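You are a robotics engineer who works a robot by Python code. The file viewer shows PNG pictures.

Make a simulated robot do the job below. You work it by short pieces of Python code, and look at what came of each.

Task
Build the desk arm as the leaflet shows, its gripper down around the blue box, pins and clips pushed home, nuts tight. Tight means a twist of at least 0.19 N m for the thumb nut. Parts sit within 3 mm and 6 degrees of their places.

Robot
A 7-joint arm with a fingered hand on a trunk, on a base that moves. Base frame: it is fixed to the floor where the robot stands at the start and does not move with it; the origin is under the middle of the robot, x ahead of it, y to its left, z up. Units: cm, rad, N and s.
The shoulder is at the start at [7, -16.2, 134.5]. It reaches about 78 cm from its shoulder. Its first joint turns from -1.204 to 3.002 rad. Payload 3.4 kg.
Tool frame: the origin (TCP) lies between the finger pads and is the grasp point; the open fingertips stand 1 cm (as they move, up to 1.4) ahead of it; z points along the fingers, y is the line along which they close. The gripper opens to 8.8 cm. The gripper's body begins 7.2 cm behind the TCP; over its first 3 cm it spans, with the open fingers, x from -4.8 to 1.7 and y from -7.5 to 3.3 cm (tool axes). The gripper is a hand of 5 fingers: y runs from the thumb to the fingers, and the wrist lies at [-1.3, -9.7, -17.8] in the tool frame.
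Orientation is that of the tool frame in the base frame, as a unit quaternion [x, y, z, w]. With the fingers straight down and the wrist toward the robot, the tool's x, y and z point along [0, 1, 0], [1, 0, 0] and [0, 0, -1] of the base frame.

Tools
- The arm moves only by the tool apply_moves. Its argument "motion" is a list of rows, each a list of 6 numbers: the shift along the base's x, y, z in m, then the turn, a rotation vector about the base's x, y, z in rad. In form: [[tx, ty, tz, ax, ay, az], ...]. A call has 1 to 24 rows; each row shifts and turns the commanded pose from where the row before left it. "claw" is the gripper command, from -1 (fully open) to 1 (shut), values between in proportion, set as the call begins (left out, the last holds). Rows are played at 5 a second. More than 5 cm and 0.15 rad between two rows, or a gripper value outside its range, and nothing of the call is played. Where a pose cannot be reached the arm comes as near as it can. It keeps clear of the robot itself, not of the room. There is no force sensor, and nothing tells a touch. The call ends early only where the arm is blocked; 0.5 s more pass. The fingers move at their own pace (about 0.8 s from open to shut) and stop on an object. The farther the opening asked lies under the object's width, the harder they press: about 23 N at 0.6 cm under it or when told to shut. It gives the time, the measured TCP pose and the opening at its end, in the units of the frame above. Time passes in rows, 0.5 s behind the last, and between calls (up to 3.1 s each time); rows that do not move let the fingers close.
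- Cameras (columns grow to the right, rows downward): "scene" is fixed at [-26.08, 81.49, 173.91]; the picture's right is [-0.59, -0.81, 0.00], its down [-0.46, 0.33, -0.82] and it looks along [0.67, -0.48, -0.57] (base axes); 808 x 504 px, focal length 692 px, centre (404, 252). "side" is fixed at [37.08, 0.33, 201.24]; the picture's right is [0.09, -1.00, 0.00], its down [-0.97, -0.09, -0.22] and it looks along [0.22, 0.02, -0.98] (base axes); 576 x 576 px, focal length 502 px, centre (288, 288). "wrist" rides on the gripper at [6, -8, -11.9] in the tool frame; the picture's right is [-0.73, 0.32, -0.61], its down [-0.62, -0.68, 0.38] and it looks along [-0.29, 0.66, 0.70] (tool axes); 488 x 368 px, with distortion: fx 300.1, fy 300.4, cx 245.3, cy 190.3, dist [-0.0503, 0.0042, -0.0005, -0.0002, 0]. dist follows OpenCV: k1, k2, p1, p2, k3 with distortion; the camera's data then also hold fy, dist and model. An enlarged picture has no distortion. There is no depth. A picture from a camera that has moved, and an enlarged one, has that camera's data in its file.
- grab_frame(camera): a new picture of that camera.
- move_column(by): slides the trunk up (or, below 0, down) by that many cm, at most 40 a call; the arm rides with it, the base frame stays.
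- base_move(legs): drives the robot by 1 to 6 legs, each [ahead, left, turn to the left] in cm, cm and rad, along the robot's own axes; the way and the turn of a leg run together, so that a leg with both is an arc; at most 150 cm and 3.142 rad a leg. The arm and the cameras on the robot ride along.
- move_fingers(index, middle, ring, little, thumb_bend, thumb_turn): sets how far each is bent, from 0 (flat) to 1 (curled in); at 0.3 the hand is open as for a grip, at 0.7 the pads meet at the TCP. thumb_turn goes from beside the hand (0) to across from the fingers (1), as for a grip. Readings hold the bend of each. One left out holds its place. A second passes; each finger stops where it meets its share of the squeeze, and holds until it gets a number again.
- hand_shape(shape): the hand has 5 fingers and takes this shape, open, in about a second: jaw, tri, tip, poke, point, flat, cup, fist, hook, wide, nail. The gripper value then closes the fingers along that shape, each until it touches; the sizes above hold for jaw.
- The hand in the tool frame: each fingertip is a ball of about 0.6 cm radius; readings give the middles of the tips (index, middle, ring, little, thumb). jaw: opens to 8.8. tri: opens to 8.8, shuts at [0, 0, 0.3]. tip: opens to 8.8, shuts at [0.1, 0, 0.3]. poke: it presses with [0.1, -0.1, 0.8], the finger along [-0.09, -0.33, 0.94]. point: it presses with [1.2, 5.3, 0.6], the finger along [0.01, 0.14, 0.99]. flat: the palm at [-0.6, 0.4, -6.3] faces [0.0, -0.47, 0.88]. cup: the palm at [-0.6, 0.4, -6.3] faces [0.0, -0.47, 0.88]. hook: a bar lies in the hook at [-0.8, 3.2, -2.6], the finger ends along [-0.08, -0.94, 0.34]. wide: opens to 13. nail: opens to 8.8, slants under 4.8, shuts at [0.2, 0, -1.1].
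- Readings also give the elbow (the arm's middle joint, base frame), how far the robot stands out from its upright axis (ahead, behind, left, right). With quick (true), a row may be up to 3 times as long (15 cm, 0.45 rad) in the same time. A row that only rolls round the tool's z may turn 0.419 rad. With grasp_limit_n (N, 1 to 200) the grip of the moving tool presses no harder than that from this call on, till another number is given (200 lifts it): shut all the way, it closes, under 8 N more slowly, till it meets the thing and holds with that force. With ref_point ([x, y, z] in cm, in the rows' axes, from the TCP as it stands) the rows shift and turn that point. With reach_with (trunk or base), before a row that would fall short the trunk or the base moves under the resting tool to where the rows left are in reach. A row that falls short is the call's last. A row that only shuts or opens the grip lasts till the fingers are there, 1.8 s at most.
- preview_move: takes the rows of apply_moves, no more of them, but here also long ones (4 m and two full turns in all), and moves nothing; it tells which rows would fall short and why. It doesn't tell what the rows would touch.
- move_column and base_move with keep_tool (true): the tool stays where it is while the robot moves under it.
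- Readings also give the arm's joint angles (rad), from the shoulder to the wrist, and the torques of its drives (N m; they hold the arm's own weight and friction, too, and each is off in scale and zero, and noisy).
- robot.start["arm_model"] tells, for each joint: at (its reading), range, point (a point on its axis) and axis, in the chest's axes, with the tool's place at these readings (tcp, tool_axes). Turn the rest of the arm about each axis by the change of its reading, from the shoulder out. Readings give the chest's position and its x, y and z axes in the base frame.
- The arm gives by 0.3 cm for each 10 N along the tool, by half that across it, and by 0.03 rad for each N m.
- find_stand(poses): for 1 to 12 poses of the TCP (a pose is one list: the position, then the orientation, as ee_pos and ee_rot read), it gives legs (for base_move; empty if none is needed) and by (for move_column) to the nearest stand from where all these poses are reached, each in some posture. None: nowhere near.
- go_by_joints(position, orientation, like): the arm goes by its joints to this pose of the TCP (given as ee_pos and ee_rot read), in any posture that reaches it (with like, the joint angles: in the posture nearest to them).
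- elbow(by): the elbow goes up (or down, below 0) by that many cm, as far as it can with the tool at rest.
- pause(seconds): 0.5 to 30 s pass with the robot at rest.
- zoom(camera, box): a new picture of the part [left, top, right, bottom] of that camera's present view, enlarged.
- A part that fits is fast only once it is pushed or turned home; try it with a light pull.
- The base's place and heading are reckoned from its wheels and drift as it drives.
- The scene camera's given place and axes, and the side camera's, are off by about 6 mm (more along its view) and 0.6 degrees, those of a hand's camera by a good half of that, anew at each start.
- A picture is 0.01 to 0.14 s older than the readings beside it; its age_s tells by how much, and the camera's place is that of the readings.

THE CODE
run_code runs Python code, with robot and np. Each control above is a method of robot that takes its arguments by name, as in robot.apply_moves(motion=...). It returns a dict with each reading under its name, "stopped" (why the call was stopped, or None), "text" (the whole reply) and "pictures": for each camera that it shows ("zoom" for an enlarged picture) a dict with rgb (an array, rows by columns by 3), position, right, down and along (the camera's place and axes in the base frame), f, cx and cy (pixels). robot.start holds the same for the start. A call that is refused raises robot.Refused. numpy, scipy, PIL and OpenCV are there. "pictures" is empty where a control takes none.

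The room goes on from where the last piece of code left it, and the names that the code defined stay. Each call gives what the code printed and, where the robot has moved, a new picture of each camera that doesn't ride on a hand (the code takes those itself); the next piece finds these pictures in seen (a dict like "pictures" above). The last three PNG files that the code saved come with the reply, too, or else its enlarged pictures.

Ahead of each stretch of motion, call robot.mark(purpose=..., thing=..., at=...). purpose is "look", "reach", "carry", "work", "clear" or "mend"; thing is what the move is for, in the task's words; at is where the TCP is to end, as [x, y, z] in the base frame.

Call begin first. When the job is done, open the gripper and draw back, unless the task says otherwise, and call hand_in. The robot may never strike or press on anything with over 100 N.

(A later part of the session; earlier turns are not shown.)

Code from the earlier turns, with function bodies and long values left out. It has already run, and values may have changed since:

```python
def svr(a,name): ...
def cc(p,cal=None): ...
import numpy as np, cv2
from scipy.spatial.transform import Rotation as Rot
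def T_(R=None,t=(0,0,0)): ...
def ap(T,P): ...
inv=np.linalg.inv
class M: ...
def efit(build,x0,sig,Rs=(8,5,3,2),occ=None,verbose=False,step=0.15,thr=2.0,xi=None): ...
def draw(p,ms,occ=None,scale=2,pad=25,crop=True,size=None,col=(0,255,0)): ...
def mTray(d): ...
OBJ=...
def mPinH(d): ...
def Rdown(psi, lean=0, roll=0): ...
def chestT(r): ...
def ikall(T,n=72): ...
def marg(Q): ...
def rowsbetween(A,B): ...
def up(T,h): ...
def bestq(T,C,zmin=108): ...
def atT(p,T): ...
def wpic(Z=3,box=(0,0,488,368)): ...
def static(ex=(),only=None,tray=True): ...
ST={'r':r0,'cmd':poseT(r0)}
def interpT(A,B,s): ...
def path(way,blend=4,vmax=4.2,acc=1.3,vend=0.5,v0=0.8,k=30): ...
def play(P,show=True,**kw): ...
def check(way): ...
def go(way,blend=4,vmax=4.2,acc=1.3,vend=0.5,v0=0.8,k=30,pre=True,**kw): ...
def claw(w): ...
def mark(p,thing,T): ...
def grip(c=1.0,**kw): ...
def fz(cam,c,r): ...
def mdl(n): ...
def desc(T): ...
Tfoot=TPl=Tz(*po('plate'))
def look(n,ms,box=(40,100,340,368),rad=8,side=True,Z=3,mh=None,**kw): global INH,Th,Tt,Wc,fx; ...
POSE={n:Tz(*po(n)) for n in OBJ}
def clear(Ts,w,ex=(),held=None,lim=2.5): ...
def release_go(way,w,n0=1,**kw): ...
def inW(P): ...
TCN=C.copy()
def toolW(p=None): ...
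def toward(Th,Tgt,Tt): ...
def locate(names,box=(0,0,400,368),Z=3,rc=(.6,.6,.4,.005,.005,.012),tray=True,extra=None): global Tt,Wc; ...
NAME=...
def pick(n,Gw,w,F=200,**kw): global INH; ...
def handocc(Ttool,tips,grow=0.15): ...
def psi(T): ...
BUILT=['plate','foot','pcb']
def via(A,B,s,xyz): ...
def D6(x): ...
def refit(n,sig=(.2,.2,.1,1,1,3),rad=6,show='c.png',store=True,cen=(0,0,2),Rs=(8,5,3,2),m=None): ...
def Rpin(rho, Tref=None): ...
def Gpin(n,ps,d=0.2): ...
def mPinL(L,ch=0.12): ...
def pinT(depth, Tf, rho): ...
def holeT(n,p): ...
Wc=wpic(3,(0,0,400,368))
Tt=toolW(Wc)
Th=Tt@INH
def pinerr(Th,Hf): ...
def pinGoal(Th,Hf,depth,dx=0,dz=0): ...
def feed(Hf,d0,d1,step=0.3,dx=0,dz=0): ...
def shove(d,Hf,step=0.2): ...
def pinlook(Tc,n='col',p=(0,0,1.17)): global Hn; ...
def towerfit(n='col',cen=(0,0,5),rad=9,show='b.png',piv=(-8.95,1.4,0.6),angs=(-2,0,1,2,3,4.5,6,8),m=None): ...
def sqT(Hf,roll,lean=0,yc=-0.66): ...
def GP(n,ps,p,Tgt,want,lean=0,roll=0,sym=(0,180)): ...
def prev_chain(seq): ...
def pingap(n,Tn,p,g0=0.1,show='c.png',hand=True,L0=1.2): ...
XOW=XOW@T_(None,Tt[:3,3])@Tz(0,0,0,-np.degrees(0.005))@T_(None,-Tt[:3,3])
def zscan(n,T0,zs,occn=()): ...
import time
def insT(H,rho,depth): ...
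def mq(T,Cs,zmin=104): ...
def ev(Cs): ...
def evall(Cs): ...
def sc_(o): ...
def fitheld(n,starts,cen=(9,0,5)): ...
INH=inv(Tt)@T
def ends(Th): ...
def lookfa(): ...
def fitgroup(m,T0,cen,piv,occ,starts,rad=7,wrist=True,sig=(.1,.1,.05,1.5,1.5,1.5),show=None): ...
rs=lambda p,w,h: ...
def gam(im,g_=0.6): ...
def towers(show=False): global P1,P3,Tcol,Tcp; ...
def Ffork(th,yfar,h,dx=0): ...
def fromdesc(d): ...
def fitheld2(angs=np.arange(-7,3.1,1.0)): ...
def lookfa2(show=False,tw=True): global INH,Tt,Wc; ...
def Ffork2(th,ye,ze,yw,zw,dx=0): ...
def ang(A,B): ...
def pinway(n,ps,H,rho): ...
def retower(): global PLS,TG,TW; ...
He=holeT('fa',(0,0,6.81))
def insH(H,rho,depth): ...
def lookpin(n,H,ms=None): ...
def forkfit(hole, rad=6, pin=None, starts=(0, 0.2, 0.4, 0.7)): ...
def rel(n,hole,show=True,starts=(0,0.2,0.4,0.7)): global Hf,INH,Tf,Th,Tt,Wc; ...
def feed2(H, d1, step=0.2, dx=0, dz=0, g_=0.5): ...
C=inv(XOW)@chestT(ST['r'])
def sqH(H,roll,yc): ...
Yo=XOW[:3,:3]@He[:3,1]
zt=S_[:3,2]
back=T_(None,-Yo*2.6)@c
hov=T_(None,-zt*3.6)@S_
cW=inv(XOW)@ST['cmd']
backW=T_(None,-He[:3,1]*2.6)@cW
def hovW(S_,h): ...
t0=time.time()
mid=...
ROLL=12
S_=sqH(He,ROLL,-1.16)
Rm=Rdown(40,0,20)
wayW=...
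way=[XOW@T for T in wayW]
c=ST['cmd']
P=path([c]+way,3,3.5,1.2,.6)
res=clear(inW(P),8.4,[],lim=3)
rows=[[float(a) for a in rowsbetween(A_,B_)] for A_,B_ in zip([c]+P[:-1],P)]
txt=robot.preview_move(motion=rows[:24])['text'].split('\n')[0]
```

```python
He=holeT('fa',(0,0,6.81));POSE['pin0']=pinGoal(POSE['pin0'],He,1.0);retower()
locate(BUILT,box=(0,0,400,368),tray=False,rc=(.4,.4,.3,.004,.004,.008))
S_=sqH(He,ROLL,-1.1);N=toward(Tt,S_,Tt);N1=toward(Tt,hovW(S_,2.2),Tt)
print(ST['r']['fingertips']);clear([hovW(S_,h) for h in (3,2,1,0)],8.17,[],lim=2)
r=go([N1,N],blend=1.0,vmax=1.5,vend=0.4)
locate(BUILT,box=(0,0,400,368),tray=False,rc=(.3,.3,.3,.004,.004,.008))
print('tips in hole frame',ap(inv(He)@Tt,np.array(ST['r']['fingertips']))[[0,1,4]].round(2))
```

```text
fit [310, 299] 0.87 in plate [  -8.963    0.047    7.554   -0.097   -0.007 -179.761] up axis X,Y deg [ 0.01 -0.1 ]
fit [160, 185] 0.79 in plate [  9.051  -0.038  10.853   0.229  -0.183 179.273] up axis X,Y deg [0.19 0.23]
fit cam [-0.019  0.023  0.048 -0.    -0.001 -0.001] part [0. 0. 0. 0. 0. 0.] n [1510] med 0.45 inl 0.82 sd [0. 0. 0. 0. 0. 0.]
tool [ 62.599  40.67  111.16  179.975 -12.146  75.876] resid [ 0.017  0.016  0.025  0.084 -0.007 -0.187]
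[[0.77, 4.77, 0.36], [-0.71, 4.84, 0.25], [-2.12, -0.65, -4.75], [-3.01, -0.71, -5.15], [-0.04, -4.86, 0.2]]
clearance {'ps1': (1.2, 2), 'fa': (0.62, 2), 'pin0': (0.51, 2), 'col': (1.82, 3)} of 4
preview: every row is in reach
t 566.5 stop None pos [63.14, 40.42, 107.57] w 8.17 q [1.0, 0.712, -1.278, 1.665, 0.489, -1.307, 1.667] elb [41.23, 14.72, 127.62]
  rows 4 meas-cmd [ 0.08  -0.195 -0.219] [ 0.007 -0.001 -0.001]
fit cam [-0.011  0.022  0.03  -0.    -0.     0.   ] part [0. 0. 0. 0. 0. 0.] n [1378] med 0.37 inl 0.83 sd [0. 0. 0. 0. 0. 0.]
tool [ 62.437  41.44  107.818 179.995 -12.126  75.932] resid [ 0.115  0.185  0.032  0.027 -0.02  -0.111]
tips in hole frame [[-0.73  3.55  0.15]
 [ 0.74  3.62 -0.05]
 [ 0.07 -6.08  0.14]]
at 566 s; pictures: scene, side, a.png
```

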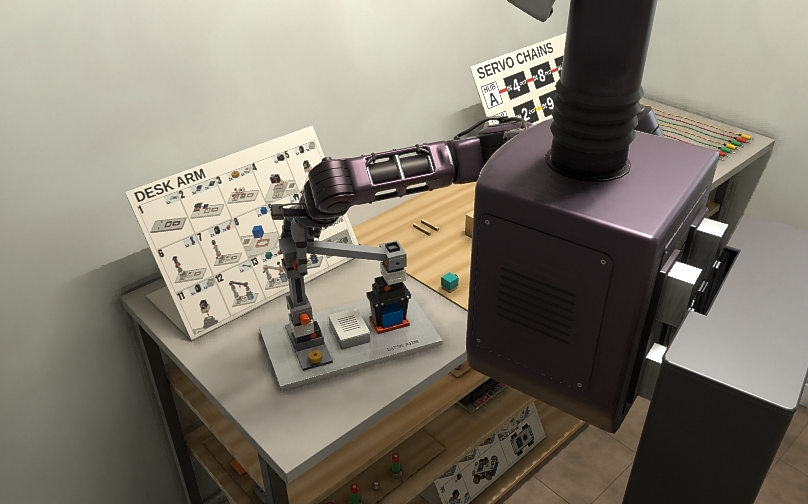

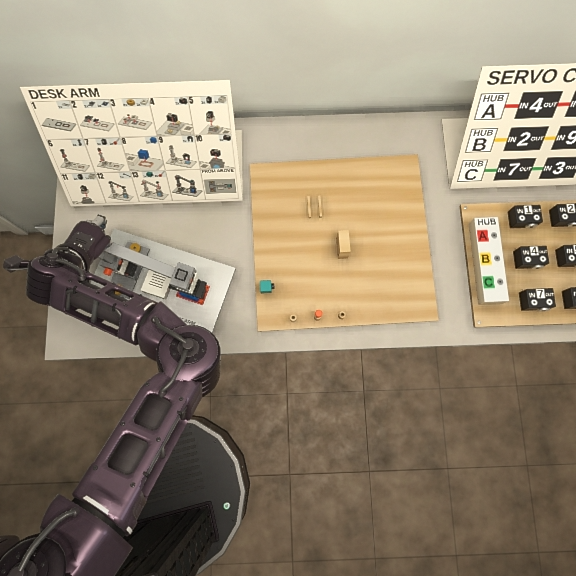

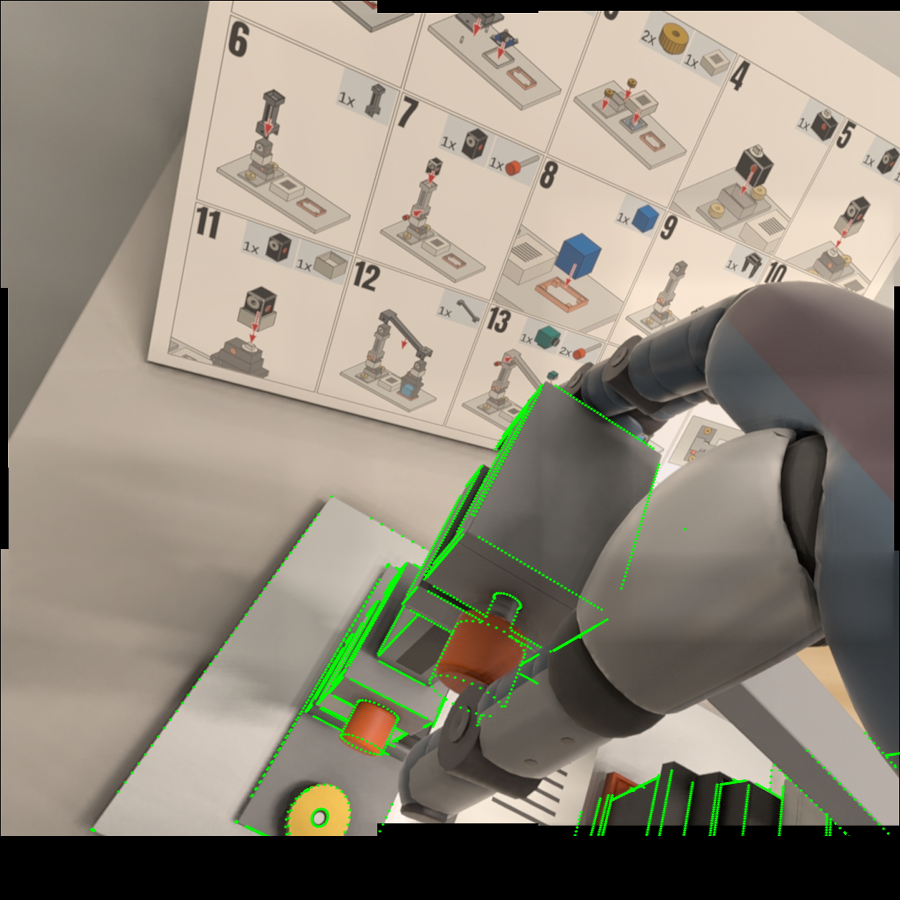

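```python
def squeeze(H,steps):
    for w_,d_,F_ in steps:
        c=ST['cmd'];v=XOW[:3,:3]@(H[:3,1]*d_[0]+H[:3,2]*d_[1])
        r=play([T_(None,v*s)@c for s in (.5,1)],claw=(claw(w_) if w_ else 1.0),grasp_limit_n=F_);print('   tips',np.array(r['fingertips'])[[0,1,4]].tolist())
    return r
mark('work',NAME['pin0'],ST['cmd'])
r=squeeze(He,[(7.0,(0.17,-0.06),6),(6.3,(0.25,0),6)])
Tf=forkfit((0,0,6.81),starts=(-.4,-.2,0,.2,.4))
r=squeeze(He,[(None,(0.22,0),6)])
Tf=forkfit((0,0,6.81),starts=(-.4,-.2,0,.2,.4))
z1=robot.zoom(camera='wrist',box=[170,200,310,340])['pictures']['zoom'];s1=fz('scene',He[:3,3],4.5)
svr(gam(np.hstack([rs(z1,700,700),rs(s1,700,700)])),'a.png')
```

```text
t 568.4 stop None pos [63.36, 40.56, 107.62] w 6.87 q [1.0, 0.71, -1.276, 1.656, 0.489, -1.302, 1.662] elb [41.45, 14.94, 127.46]
  rows 2 meas-cmd [ 0.136 -0.012 -0.109] [ 0.007 -0.001 -0.001]
   tips [[0.67, 4.1, 0.43], [-0.7, 4.13, 0.26], [0.01, -4.22, 0.26]]
t 569.3 stop None pos [63.67, 40.44, 107.67] w 6.18 q [1.004, 0.709, -1.274, 1.646, 0.492, -1.297, 1.655] elb [41.39, 14.52, 127.41]
  rows 2 meas-cmd [ 0.204 -0.068 -0.059] [ 0.007 -0.001 -0.001]
   tips [[0.68, 3.88, 0.22], [-0.74, 3.62, 0.29], [-0.04, -3.41, 0.29]]
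fork moved [-0.007  0.03  -0.001] [-0.09 -0.01 -0.11] [239, 19] 0.92
t 570.2 stop None pos [63.87, 40.34, 107.73] w 6.33 q [1.005, 0.709, -1.272, 1.637, 0.496, -1.29, 1.648] elb [41.28, 14.71, 127.63]
  rows 2 meas-cmd [ 0.191 -0.112  0.001] [ 0.007 -0.001 -0.001]
   tips [[0.67, 3.03, 0.41], [-0.83, 3.69, 0.26], [-0.04, -4.08, 0.32]]
fork moved [ 0.009 -0.26  -0.004] [ 0.58 -0.02  0.62] [253, 17] 0.91
at 571 s; pictures: scene, side, a.png
```

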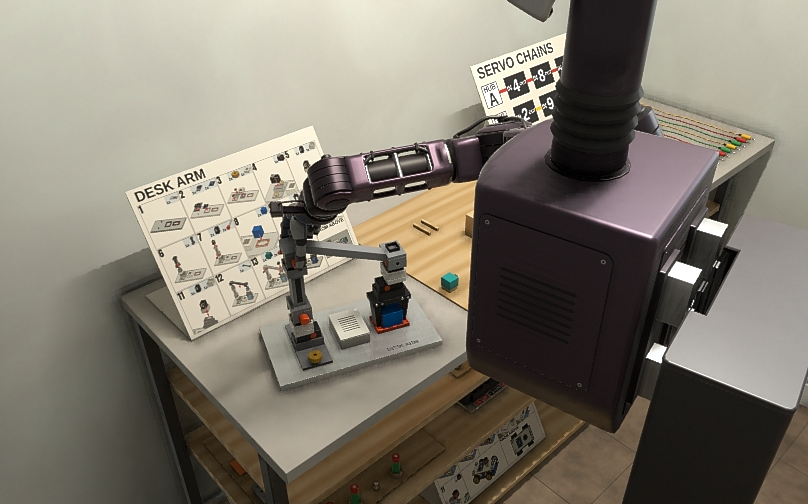

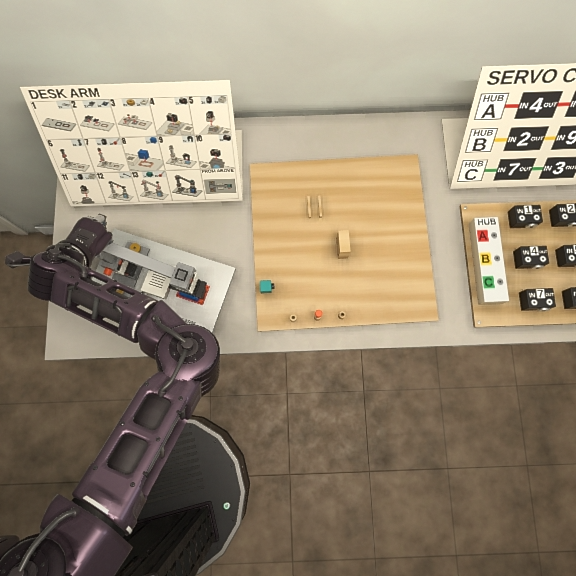

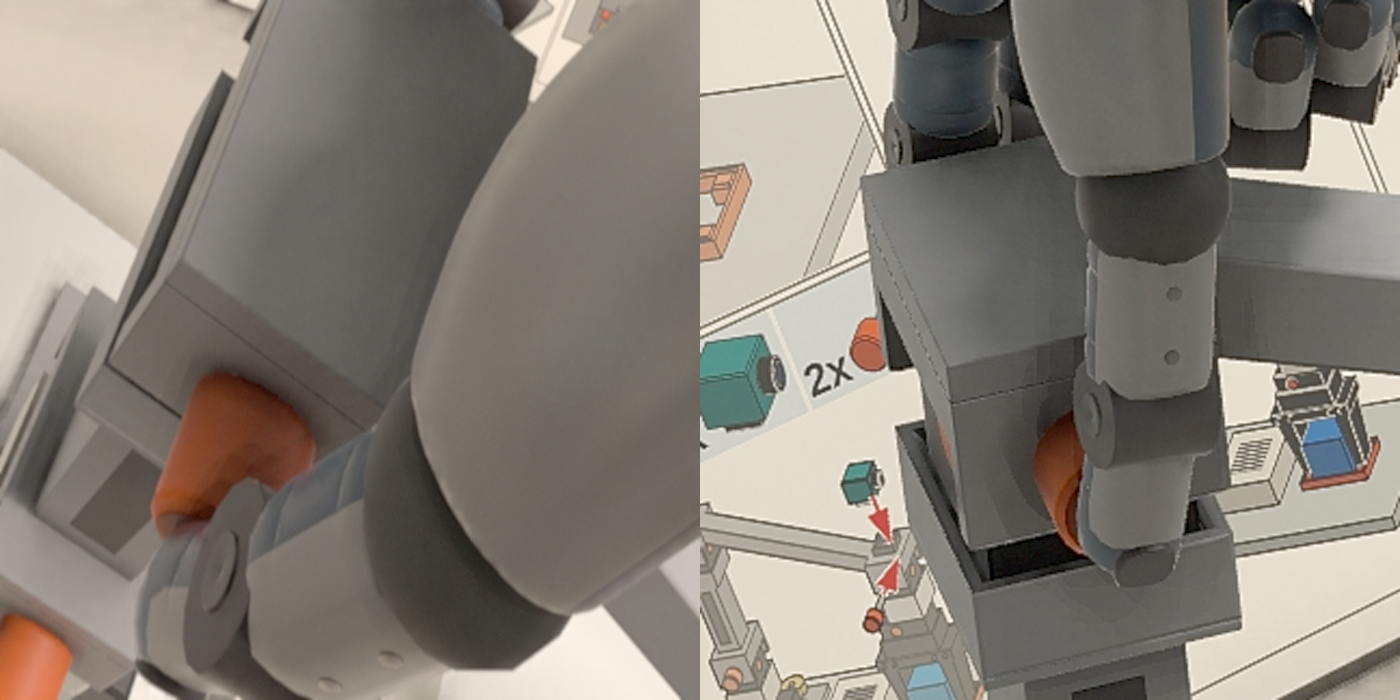

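```python
rr=robot.grab_frame(camera='wrist');print([k for k in rr]);print(rr['text'][:600])
def gapw(n,hole,g0s=(0.05,0.25,0.5),show='b.png'):
    # gap under the pin's head from the wrist camera, fork and head fitted together
    global Wc,Tt,Tf
    Tf=forkfit(hole,starts=(-.4,-.2,0,.2,.4));Wc=wpic(4,(120,150,340,368));Tt=toolW(Wc);p=atT(Wc,Tt@TCN);tips=ST['r']['fingertips']
    ho=handocc(Tt,tips,0.2);B=Tf@T_(None,hole)
    def mh():
        m=M();m.cylinder((0,0,-1.2),(0,0,-0.13),0.788,ends=(1,0));return m
    best=None
    for g0 in g0s:
        def bb(x):
            X=B@D6(np.r_[x[:6]])@inv(B)@Tf;Hx=X@T_(None,hole);Tp=Hx@T_(Rot.from_euler('x',90,degrees=True).as_matrix(),(0,-3.54-x[6],0))
            return [(p,M().add(mdl('fa').moved(X)).add(mh().moved(Tp)),ho)]
        x,i=efit(bb,np.r_[np.zeros(6),g0],(.15,.2,.15,1,.5,1,.15),Rs=(10,7,4,3,2));sc=sum(i['n'])*i['inl']
        print(' start',g0,'gap',round(x[6],3),'sd',round(i['sd'][6],3),x[:6].round(2),i['n'],round(i['inl'],2))
        if best is None or sc>best[0]: best=(sc,x,bb(x))
    if show: svr(draw(best[2][0][0],best[2][0][1],occ=ho,crop=False,size=900),show)
    return best[1][6]
g_=gapw('pin0',(0,0,6.81))
```

```text
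['stopped', 'text', 'taken', 'pictures']
taken
fork moved [-0.007 -0.095 -0.001] [ 0.08 -0.02  0.28] [245, 19] 0.94
 start 0.05 gap 0.052 sd 0.021 [-0.02 -0.12  0.04 -0.32 -0.23 -0.97] [206] 0.69
 start 0.25 gap 0.134 sd 0.024 [-0.02 -0.12  0.04 -0.35 -0.2  -0.97] [204] 0.71
 start 0.5 gap 0.52 sd 0.046 [-0.02 -0.12  0.04 -0.3  -0.21 -0.97] [198] 0.72
at 571 s; pictures: b.png
```

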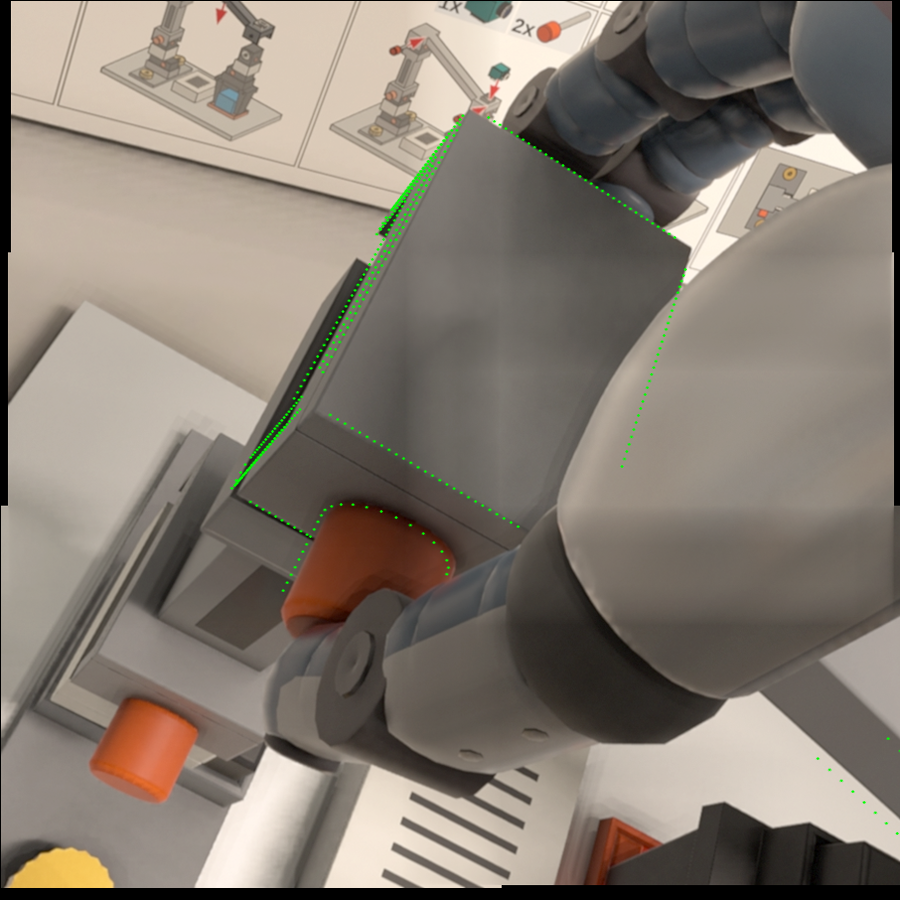

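```python
r=grip(grasp_limit_n=200)
g_=gapw('pin0',(0,0,6.81),g0s=(0.0,0.15,0.3))
print(ap(inv(Tf@T_(None,(0,0,6.81)))@Tt,np.array(r['fingertips']))[[0,1,4]].round(2))
```

```text
t 571.2 stop None pos [63.83, 40.33, 107.71] w 5.6 q [1.005, 0.709, -1.272, 1.637, 0.496, -1.292, 1.649] elb [41.39, 14.95, 127.19]
  tips [[0.77, 3.06, 0.28], [-0.75, 2.98, 0.34], [-2.12, -0.59, -5.27], [-3.11, -0.65, -5.84], [0.04, -3.61, 0.3]]
fork moved [ 0.    -0.083 -0.011] [ 0.28 -0.02  0.41] [253, 18] 0.94
 start 0.0 gap -0.007 sd 0.03 [-0.02 -0.17  0.06 -0.23 -0.15 -0.79] [206] 0.7
 start 0.15 gap 0.055 sd 0.021 [-0.02 -0.17  0.07 -0.26 -0.2  -0.78] [201] 0.72
 start 0.3 gap 0.263 sd 0.029 [ 0.02  0.11 -0.21  0.23 -0.29 -0.45] [208] 0.63
[[-0.65  2.53  0.27]
 [ 0.82  2.44 -0.11]
 [ 0.   -4.14  0.14]]
at 572 s; pictures: scene, side, b.png
```

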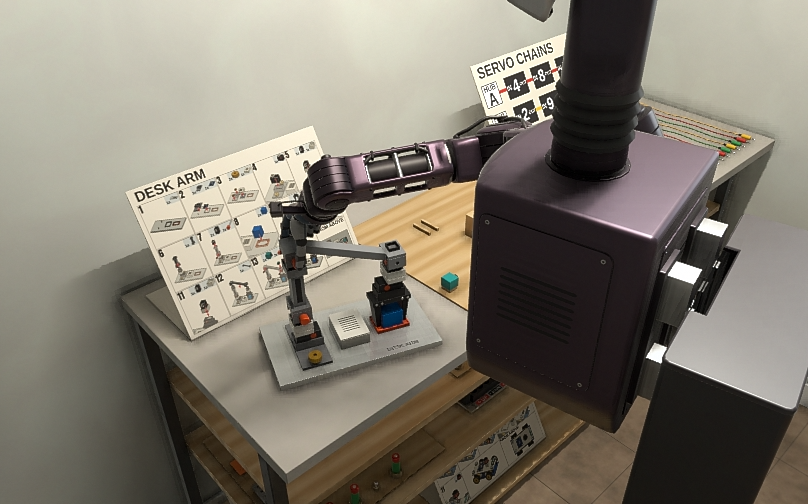

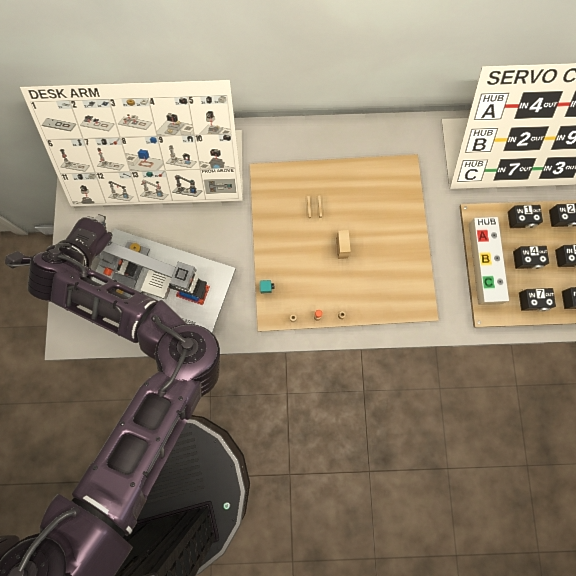

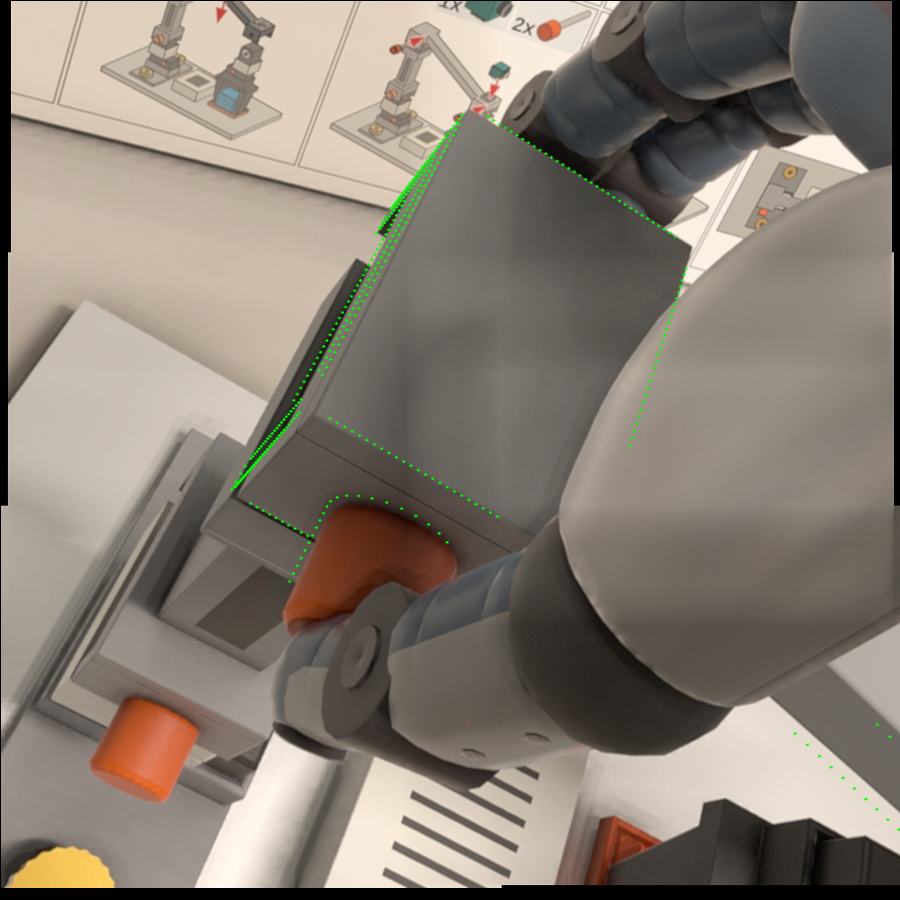

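```python
POSE['pin0']=pinGoal(POSE['pin0'],He,0.05);PLS=static(only=BUILT,tray=False)
Gp=Gpin('pin1',15);c=ST['cmd'];H=XOW@up(Gp,3.5)
way=[T_(None,-c[:3,2]*4.2)@c,via(c,H,0.25,(56.5,30,113)),via(c,H,0.85,(55.5,-1,102)),up(H,2.5),H]
P=path([c]+way,5,4.6,1.4,.6);res=clear(inW(P),7.4,[],lim=3)
if min(v[0] for v in res.values())>0.45:
    mark('reach',NAME['pin1'],XOW@Gp)
    r=release_go(way,7.4,3)
    locate(['pin1','cam'],box=(0,0,400,368))
    T=refit('fa',sig=(.1,.2,.1,1,.5,1),cen=(9,0,4),rad=14,show=None);retower()
    g_,H_=pingap('fa',POSE['fa'],(0,0,6.81),g0=0.1)
    print(desc(POSE['col']),[ (n,NAME[n]) for n in ('pin0','pin1','cam')])
```

```text
clearance {'ps1': (1.17, 0), 'col': (2.67, 0), 'fa': (0.59, 0), 'pin0': (0.58, 0)} of 16
preview: every row is in reach
t 576.9 stop None pos [56.0, -5.54, 94.77] w 7.55 q [0.323, 1.271, -1.087, 0.855, 2.793, -0.408, -1.33] elb [29.0, -0.87, 129.94]
  rows 19 meas-cmd [-0.107 -0.094 -0.131] [0.006 0.003 0.005]
fit cam [-0.005 -0.002  0.009  0.    -0.    -0.   ] part [0. 0. 0. 0. 0. 0.] n [392] med 0.26 inl 0.92 sd [0. 0. 0. 0. 0. 0.]
tool [  55.944   -4.954   94.963 -179.913   -0.327  105.122] resid [-0.03  -0.062  0.006 -0.029  0.002 -0.171]
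fa shift [-0.012 -0.111  0.008  0.06   0.029  0.353] sd [0.004 0.016 0.008 0.117 0.033 0.04 ] [808, 839] 0.91 in plate [-8.977  0.002 14.149  0.091 -0.095 -0.127]
fit [597, 366] 0.83 in plate [  -8.967    0.016    7.559   -0.069    0.016 -179.611] up axis X,Y deg [-0.02 -0.07]
fit [305, 188] 0.83 in plate [  9.051  -0.04   10.85    0.483  -0.196 179.337] up axis X,Y deg [0.2  0.48]
pin gap,dx,dz,dlen,r [ 0.063  0.005 -0.039  0.066  0.785] [0.02  0.009 0.018 0.024 0.009] [68, 67] 0.78
[63.545 41.238 94.083 -0.069  0.016 76.943] [('pin0', 'pin'), ('pin1', 'pin'), ('cam', 'camera')]
at 577 s; pictures: scene, side, a.png, c.png
```

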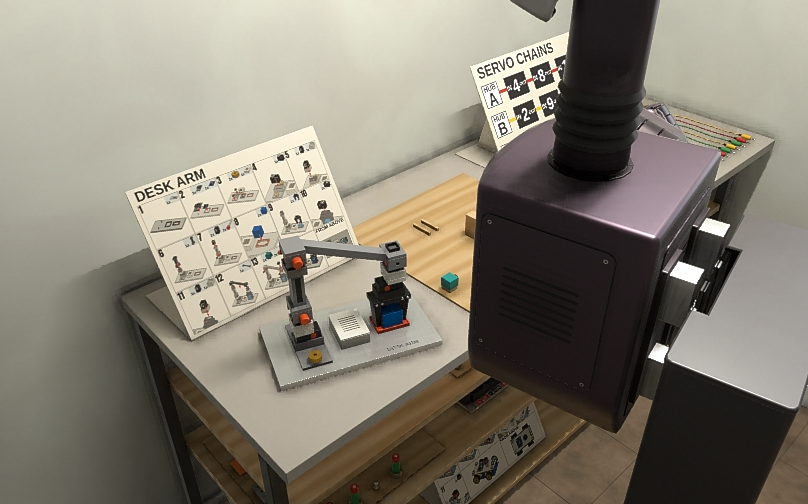

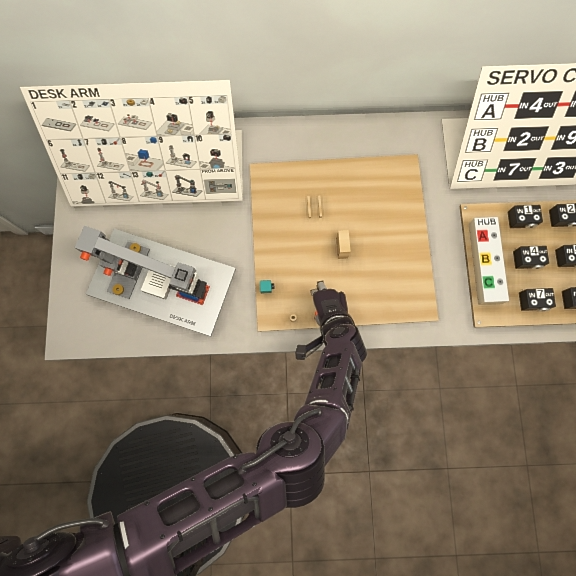

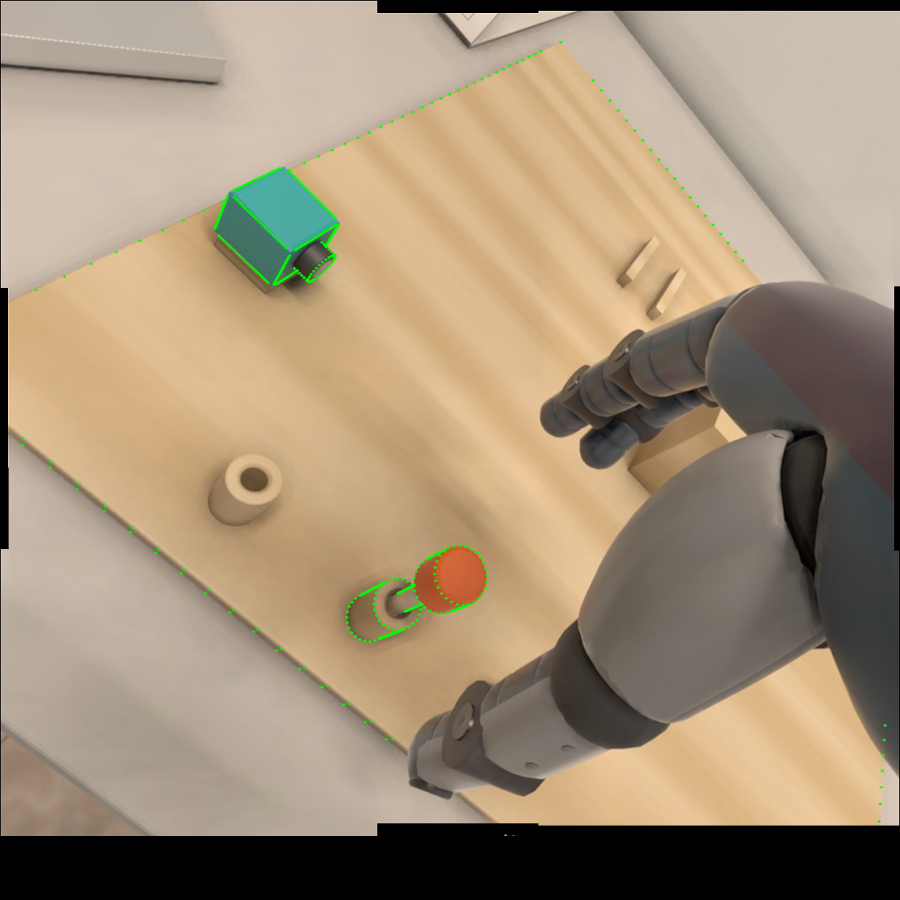

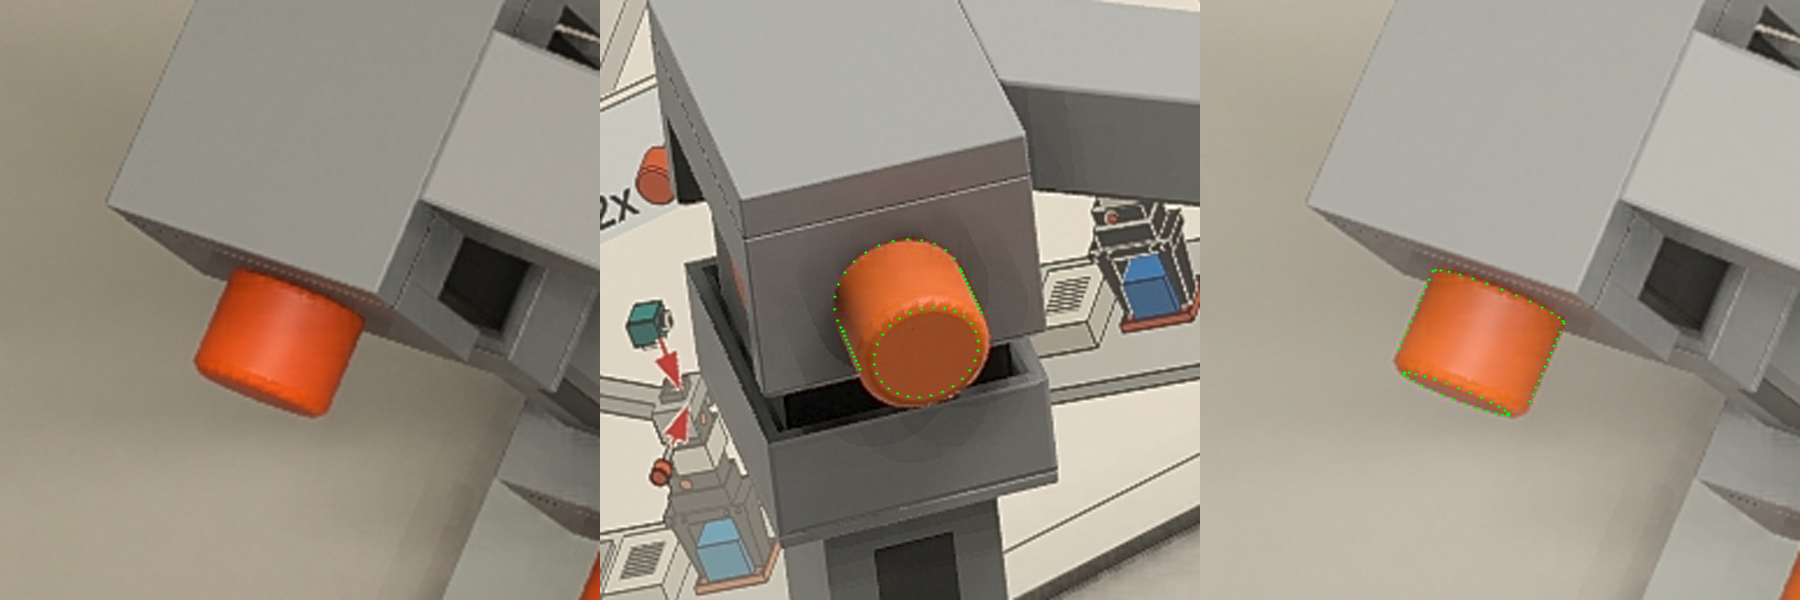

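```python
He=holeT('fa',(0,0,6.81));Hw=holeT('fa',(18.05,0,1.17));POSE['pin0']=pinGoal(POSE['pin0'],He,0.05);PLS=static(only=BUILT,tray=False)
print('servo hole in fork frame',ap(inv(Hw)@POSE['ps3'],(0,0,3.39)))
r=pick('pin1',Gp,3.0,F=16)
OBJ1=OBJ['pin1'];OBJ['pin1']=[lambda d:mPinL(6.0,0.1),None]+list(OBJ1[2:])
RHO=-70;c=ST['cmd'];a=up(c,7);far=XOW@insH(Hw,RHO,9.0);Hh=XOW@insH(Hw,RHO,6.0)
print(desc(inv(XOW)@far),desc(inv(XOW)@Hh))
way=[a,via(a,far,0.35,(52,4,103)),via(a,far,0.85,(46,20,102.5)),far,Hh]
P=path([c]+way,6,4.4,1.3,.6);res=clear(inW(P),1.5,['pin1'],held=mdl('pin1').moved(INH),lim=6);ok=check(way)
print('lowest point of hand camera',min(ap(T,(6,-8,-11.9))[2] for T in inW(P)))
if ok and min(v[0] for v in res.values())>0.9:
    mark('carry',NAME['pin1'],XOW@insH(Hw,RHO,0))
    r=go(way,blend=6,vmax=4.2,acc=1.2,vend=.6)
    look('pin1',PLS,box=(0,0,400,368),rad=8,rc=(.6,.6,.6,.006,.006,.012),rh=(.2,.2,.2,.06,.06,.06));pinerr(Th,Hw)
```

```text
servo hole in fork frame [ 0.012 -0.009 -0.017]
preview: every row is in reach
t 578.6 stop None pos [56.17, -5.26, 91.48] w 2.9 q [0.297, 1.129, -0.958, 0.682, 2.676, -0.457, -1.354] elb [29.45, 1.26, 125.95]
  rows 3 meas-cmd [-0.025 -0.056 -0.019] [0.002 0.003 0.007]
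t 579.9 stop None pos [56.18, -5.27, 91.47] w 0.84 q [0.297, 1.129, -0.956, 0.681, 2.676, -0.459, -1.354] elb [29.45, 1.26, 125.95]
  tips [[0.84, 0.6, 0.42], [-0.68, 1.25, 0.31], [-2.16, -0.53, -4.57], [-3.1, -0.72, -5.17], [0.01, -1.16, 0.21]]
[ 47.279  26.512 101.819  89.732  70.094  76.176] [ 50.196  25.808 101.823  89.732  70.094  76.176]
clearance {'cp1': (2.36, 16), 'ps3': (1.88, 16), 'fa': (1.3, 16), 'hsB': (4.81, 16)} of 17
preview: every row is in reach
lowest point of hand camera 93.43931248367122
preview: every row is in reach
t 584.8 stop None pos [50.96, 25.23, 101.47] w 0.0 q [-0.295, 0.656, -0.501, 1.588, 1.037, 0.866, -1.787] elb [15.86, 6.49, 115.33]
  rows 17 meas-cmd [ 0.211  0.072 -0.216] [ 0.002  0.006 -0.003]
fit cam [-0.014 -0.006 -0.005  0.001  0.002  0.   ] part [ 0.05   0.067 -0.078 -0.004 -0.014 -0.011] n [2787, 38, 18, 27] med 0.53 inl 0.78 sd [0.023 0.043 0.059 0.029 0.014 0.009]
in hand [  0.301  -0.027  -0.181 177.26   -2.815 108.328] was [  0.    0.1  -0.2 180.    0.  105. ]
tool-XOW residual [-0.006  0.016 -0.079]
tip (X,Y,Z) [ 0.327 -3.385 -0.502] head [-0.124 -9.368 -0.521] lean X,Z deg [4.3  0.17] gap to home 5.828
at 588 s; pictures: scene, side, a.png
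```

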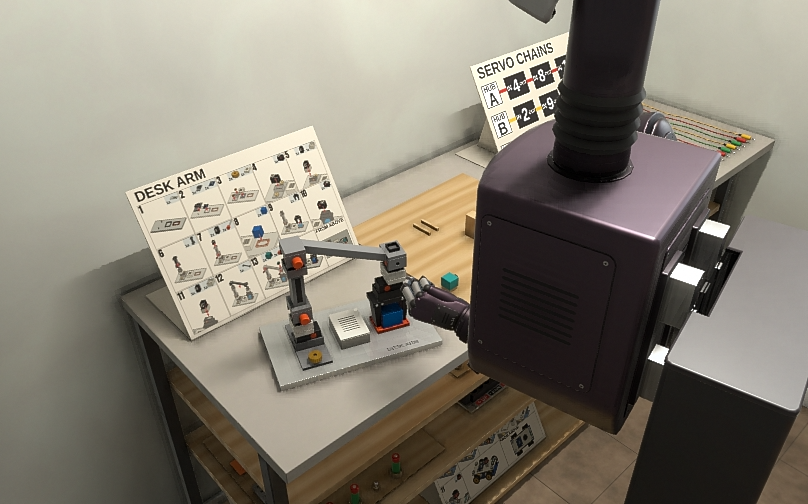

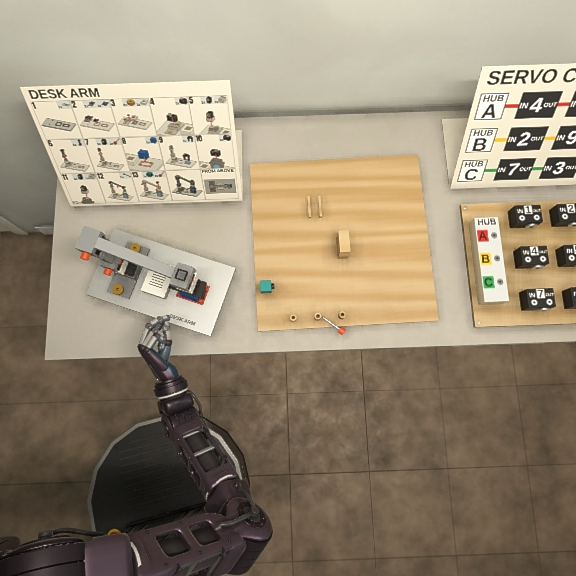

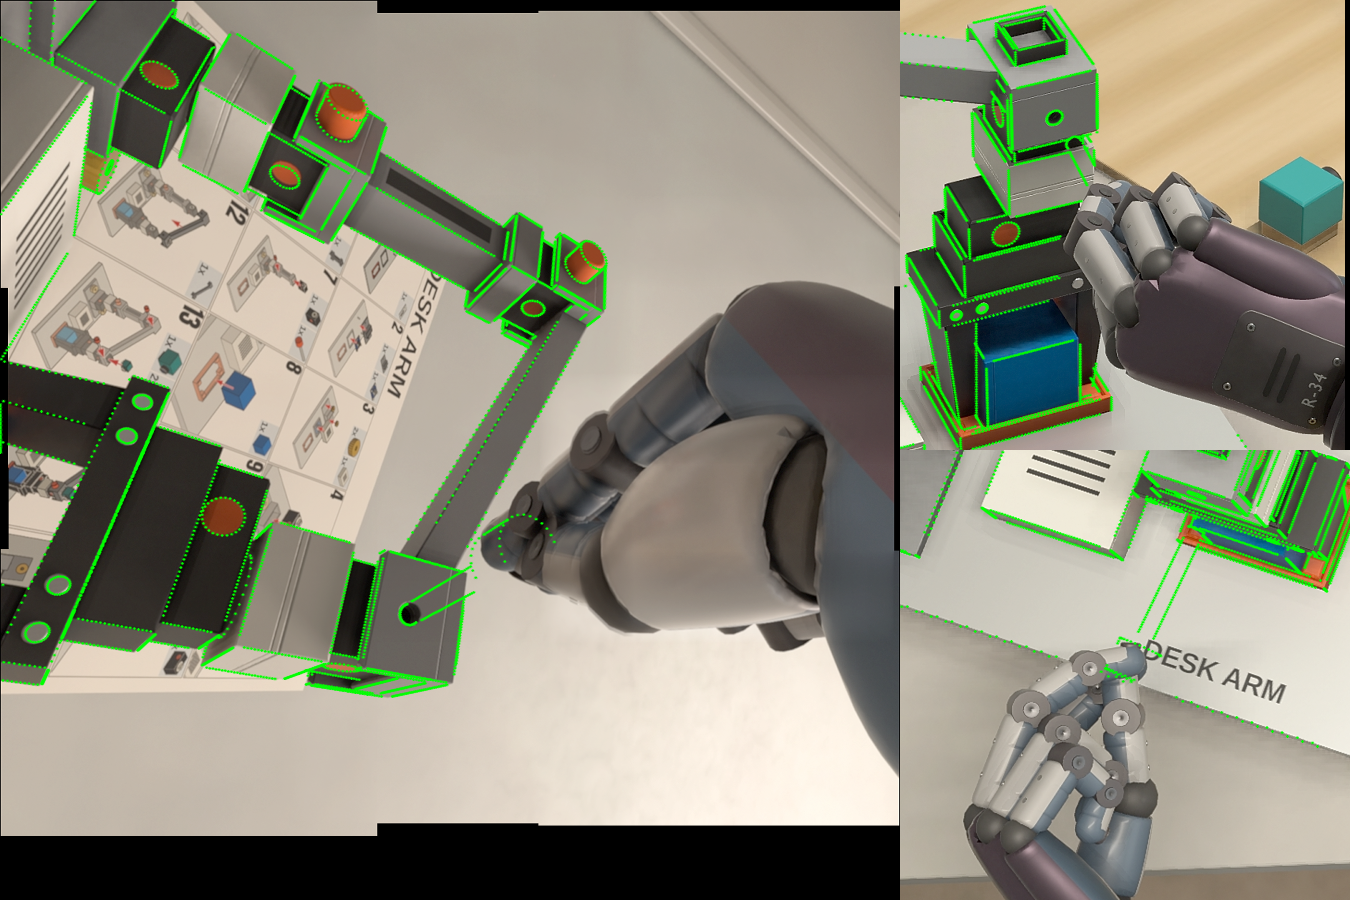

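```python
p=fz('side',np.array([54.5,-7.3,86.5]),6)
svr(cv2.resize(p['rgb'],(900,900),interpolation=cv2.INTER_CUBIC),'a.png');PSD=p
print({k:(np.round(v,3) if k!='rgb' else v.shape) for k,v in p.items() if k in('rgb','position','right','down','along','f','cx','cy')})
print(desc(POSE['pin1']),desc(POSE['pin2']) if 'pin2' in POSE else '', [k for k in POSE])
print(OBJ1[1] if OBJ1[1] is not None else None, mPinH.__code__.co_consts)
```

```text
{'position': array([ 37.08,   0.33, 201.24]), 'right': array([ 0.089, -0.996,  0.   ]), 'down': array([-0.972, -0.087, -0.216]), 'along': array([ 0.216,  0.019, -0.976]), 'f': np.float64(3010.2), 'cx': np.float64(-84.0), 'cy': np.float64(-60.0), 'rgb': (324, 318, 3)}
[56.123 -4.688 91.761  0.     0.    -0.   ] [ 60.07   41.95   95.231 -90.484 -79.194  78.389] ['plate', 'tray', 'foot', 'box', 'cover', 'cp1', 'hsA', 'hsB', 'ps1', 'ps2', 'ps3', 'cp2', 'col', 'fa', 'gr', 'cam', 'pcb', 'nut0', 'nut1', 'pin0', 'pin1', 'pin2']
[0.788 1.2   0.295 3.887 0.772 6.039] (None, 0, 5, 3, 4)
at 590 s; pictures: a.png
```

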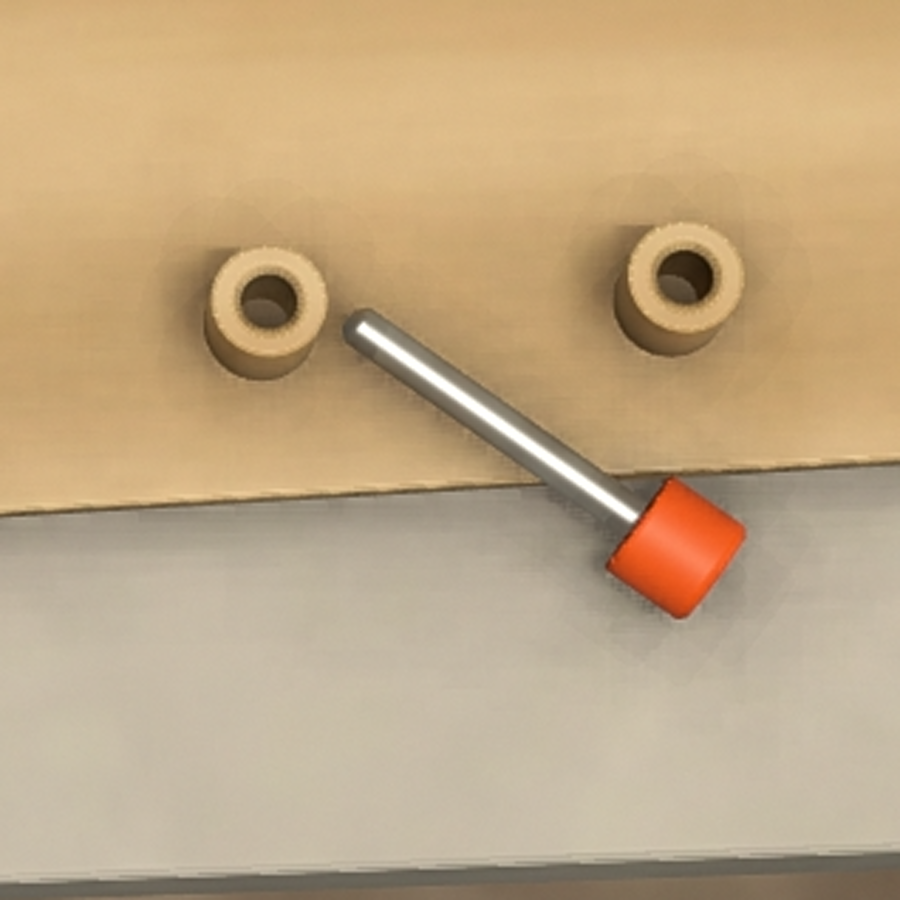

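```python
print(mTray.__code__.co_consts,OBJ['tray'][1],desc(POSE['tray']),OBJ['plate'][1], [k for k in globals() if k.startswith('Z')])
pc=cc(PSD)
def ray(p,u,v,z):
    d=np.array(p['along'])+np.array(p['right'])*(u-p['cx'])/p['f']+np.array(p['down'])*(v-p['cy'])/p['f'];o=np.array(p['position']);return o+d*(z-o[2])/d[2]
sx=PSD['rgb'].shape[1]/900;sy=PSD['rgb'].shape[0]/900
hd=ray(pc,713*sx,575*sy,86.05);tp=ray(pc,347*sx,320*sy,86.03);print(hd,tp,np.linalg.norm(hd-tp))
def pinpose(hd,tp):
    z=(hd-tp)/np.linalg.norm(hd-tp);x=np.cross([0,0,1],z);x/=np.linalg.norm(x);return T_(np.c_[x,np.cross(z,x),z],hd)
T0=pinpose(hd,tp);mp=mPinL(6.0,0.25)
x,i=efit(lambda x:[(pc,mp.moved(T0@D6(x)),M())],np.zeros(6),(.2,.03,.2,.5,3,.01),Rs=(6,4,3,2));TP1=T0@D6(x);print(x,i['n'],i['inl'])
print('head centre',ap(TP1,(0,0,-0.6)),'tip',ap(TP1,(0,0,-6)),'az',np.degrees(np.arctan2(-TP1[1,2],-TP1[0,2])))
C=inv(XOW)@chestT(ST['r'])
def dvec(al): return np.array([np.sin(np.radians(al)),0,np.cos(np.radians(al))])
def insA(H,al,rho,depth):
    R=Rpin(rho,H)@Rot.from_euler('y',-al,degrees=True).as_matrix()
    return T_(R,H[:3,3]-H[:3,1]*(2.94+depth)-R@np.array([.1,0,.3]))
print(np.round(insA(Hw,50,-90,0)[:3,:3]@dvec(50),2),Hw[:3,1].round(2))
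for al in (45,55,70,90):
    print(al,[(rho,round(min(mq(insA(Hw,al,rho,0.5),C,98),mq(insA(Hw,al,rho,6),C,98)),2)) for rho in range(-180,180,30)])
az=np.degrees(np.arctan2(-TP1[1,2],-TP1[0,2]))
for al in (45,55,70,90): print('grasp',al,round(mq(T_(Rdown(az-90,0,90-al),ap(TP1,(0,0,-0.6))),C,100),2))
```

```text
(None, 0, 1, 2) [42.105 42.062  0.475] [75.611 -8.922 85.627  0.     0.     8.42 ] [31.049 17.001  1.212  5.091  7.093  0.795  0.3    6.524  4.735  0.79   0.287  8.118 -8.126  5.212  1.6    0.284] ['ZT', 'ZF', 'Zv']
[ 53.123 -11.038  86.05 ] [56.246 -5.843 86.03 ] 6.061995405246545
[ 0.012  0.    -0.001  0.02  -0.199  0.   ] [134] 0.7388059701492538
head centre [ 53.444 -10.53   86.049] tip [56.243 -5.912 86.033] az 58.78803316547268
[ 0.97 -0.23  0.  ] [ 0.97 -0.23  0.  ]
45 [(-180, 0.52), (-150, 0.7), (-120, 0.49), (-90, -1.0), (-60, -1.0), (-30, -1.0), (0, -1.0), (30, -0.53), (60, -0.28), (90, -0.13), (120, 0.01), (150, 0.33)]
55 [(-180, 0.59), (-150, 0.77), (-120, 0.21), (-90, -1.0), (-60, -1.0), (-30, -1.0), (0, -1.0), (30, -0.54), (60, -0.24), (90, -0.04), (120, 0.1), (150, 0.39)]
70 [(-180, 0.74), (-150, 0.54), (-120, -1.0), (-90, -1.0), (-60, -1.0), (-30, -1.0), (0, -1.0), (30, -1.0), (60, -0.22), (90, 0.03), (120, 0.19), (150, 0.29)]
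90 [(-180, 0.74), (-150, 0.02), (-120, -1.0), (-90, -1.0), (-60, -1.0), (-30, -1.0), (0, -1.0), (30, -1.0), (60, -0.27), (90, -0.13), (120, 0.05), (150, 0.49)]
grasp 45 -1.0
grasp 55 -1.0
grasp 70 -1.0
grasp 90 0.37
at 590 s; pictures: none, as the robot has not moved
```

```python
HC=ap(TP1,(0,0,-0.6));HC[2]=86.04
def Glying(lean=7,dz=0.17): 
    R=Rdown(az-90,lean,0);return T_(R,HC+[0,0,dz]-R@np.array([.1,0,.3]))
G1=Glying();print(G1[:3,:3].round(2))
Gc,Pcam=GP('cam',8.9,(0,0,1.5),POSE['fa']@T_(None,(18.05,0,2.95)),-13.4,0,10,sym=(0,))
for dz in (0,-3,-6,-9):
    Cz=up(C,dz);print(dz,'grasp',round(mq(G1,Cz,100),2),'ins',[(rho,round(min(mq(insA(Hw,90,rho,0.8),Cz,98),mq(insA(Hw,90,rho,6),Cz,98)),2)) for rho in (-165,-180,165)],'pinch',[(ro,round(mq(sqH(Hw,ro,-1.1),Cz,98),2)) for ro in (20,45,70,90)],'cam',round(mq(Gc,Cz,100),2),round(mq(Pcam,Cz,100),2))
for rho in (-170,-180,170):
    for d_ in (6,1.2,0.8): print(rho,d_,end=' ');clear([insA(Hw,90,rho,d_)],1.5,['pin1'],lim=2.5)
x=bestq(insA(Hw,90,-180,3),C,98);print(x)
cW=inv(XOW)@ST['cmd'];H=up(G1,3.5)
way1=[T_(None,-Hw[:3,1]*2)@cW,via(cW,H,0.5,(47,9,101)),via(cW,H,0.92,(52.5,-8,96)),H]
Hi=insA(Hw,90,-180,6.0);a=up(G1,6)
way2=[G1,a,via(a,Hi,0.4,(50,3,100)),via(a,Hi,0.9,(48,20,102)),insA(Hw,90,-180,8),Hi,insA(Hw,90,-180,1)]
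print(prev_chain([(C,T) for T in way1+way2]))
```

```text
[[ 0.52  0.85  0.1 ]
 [ 0.86 -0.51 -0.06]
 [ 0.    0.12 -0.99]]
0 grasp 0.59 ins [(-165, 0.45), (-180, 0.75), (165, 0.77)] pinch [(20, 0.7), (45, 0.85), (70, 1.07), (90, 0.65)] cam -1.0 0.52
-3 grasp 0.84 ins [(-165, 0.51), (-180, 0.78), (165, 0.73)] pinch [(20, 0.63), (45, 0.76), (70, 1.02), (90, 0.75)] cam 0.7 0.5
-6 grasp 1.02 ins [(-165, 0.56), (-180, 0.78), (165, 0.65)] pinch [(20, 0.56), (45, 0.68), (70, 0.91), (90, 0.83)] cam 0.89 0.44
-9 grasp 1.0 ins [(-165, 0.6), (-180, 0.71), (165, 0.59)] pinch [(20, 0.51), (45, 0.61), (70, 0.81), (90, 0.91)] cam 1.01 0.38
-170 6 clearance {} of 1
-170 1.2 clearance {'cp1': (0.62, 0), 'hsB': (2.0, 0), 'ps3': (0.98, 0), 'fa': (0.59, 0)} of 1
-170 0.8 clearance {'cp1': (0.22, 0), 'hsB': (1.74, 0), 'ps3': (0.58, 0), 'fa': (0.19, 0), 'gr': (2.5, 0)} of 1
-180 6 clearance {} of 1
-180 1.2 clearance {'cp1': (0.68, 0), 'hsB': (2.43, 0), 'ps3': (1.04, 0), 'fa': (0.6, 0)} of 1
-180 0.8 clearance {'cp1': (0.29, 0), 'hsB': (2.19, 0), 'ps3': (0.65, 0), 'fa': (0.21, 0)} of 1
170 6 clearance {} of 1
170 1.2 clearance {'cp1': (0.74, 0), 'ps3': (1.06, 0), 'fa': (0.59, 0)} of 1
170 0.8 clearance {'cp1': (0.34, 0), 'ps3': (0.68, 0), 'fa': (0.19, 0)} of 1
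(np.float64(0.8162251680615831), array([ 0.659,  1.249, -1.473,  1.394, -0.199,  0.597, -2.089]), array([ 31.343,   0.979, 130.727]))
would fall short: row 3, 7, 8, 9, 10 (row 3: joint 5 at its end (1 is at the shoulder); short by 0.7 cm and 0.035 rad; another posture of the arm reaches the last pose; with reach_with the robot looks for a place from which the rows are in reach)
at 590 s; pictures: scene, side
```

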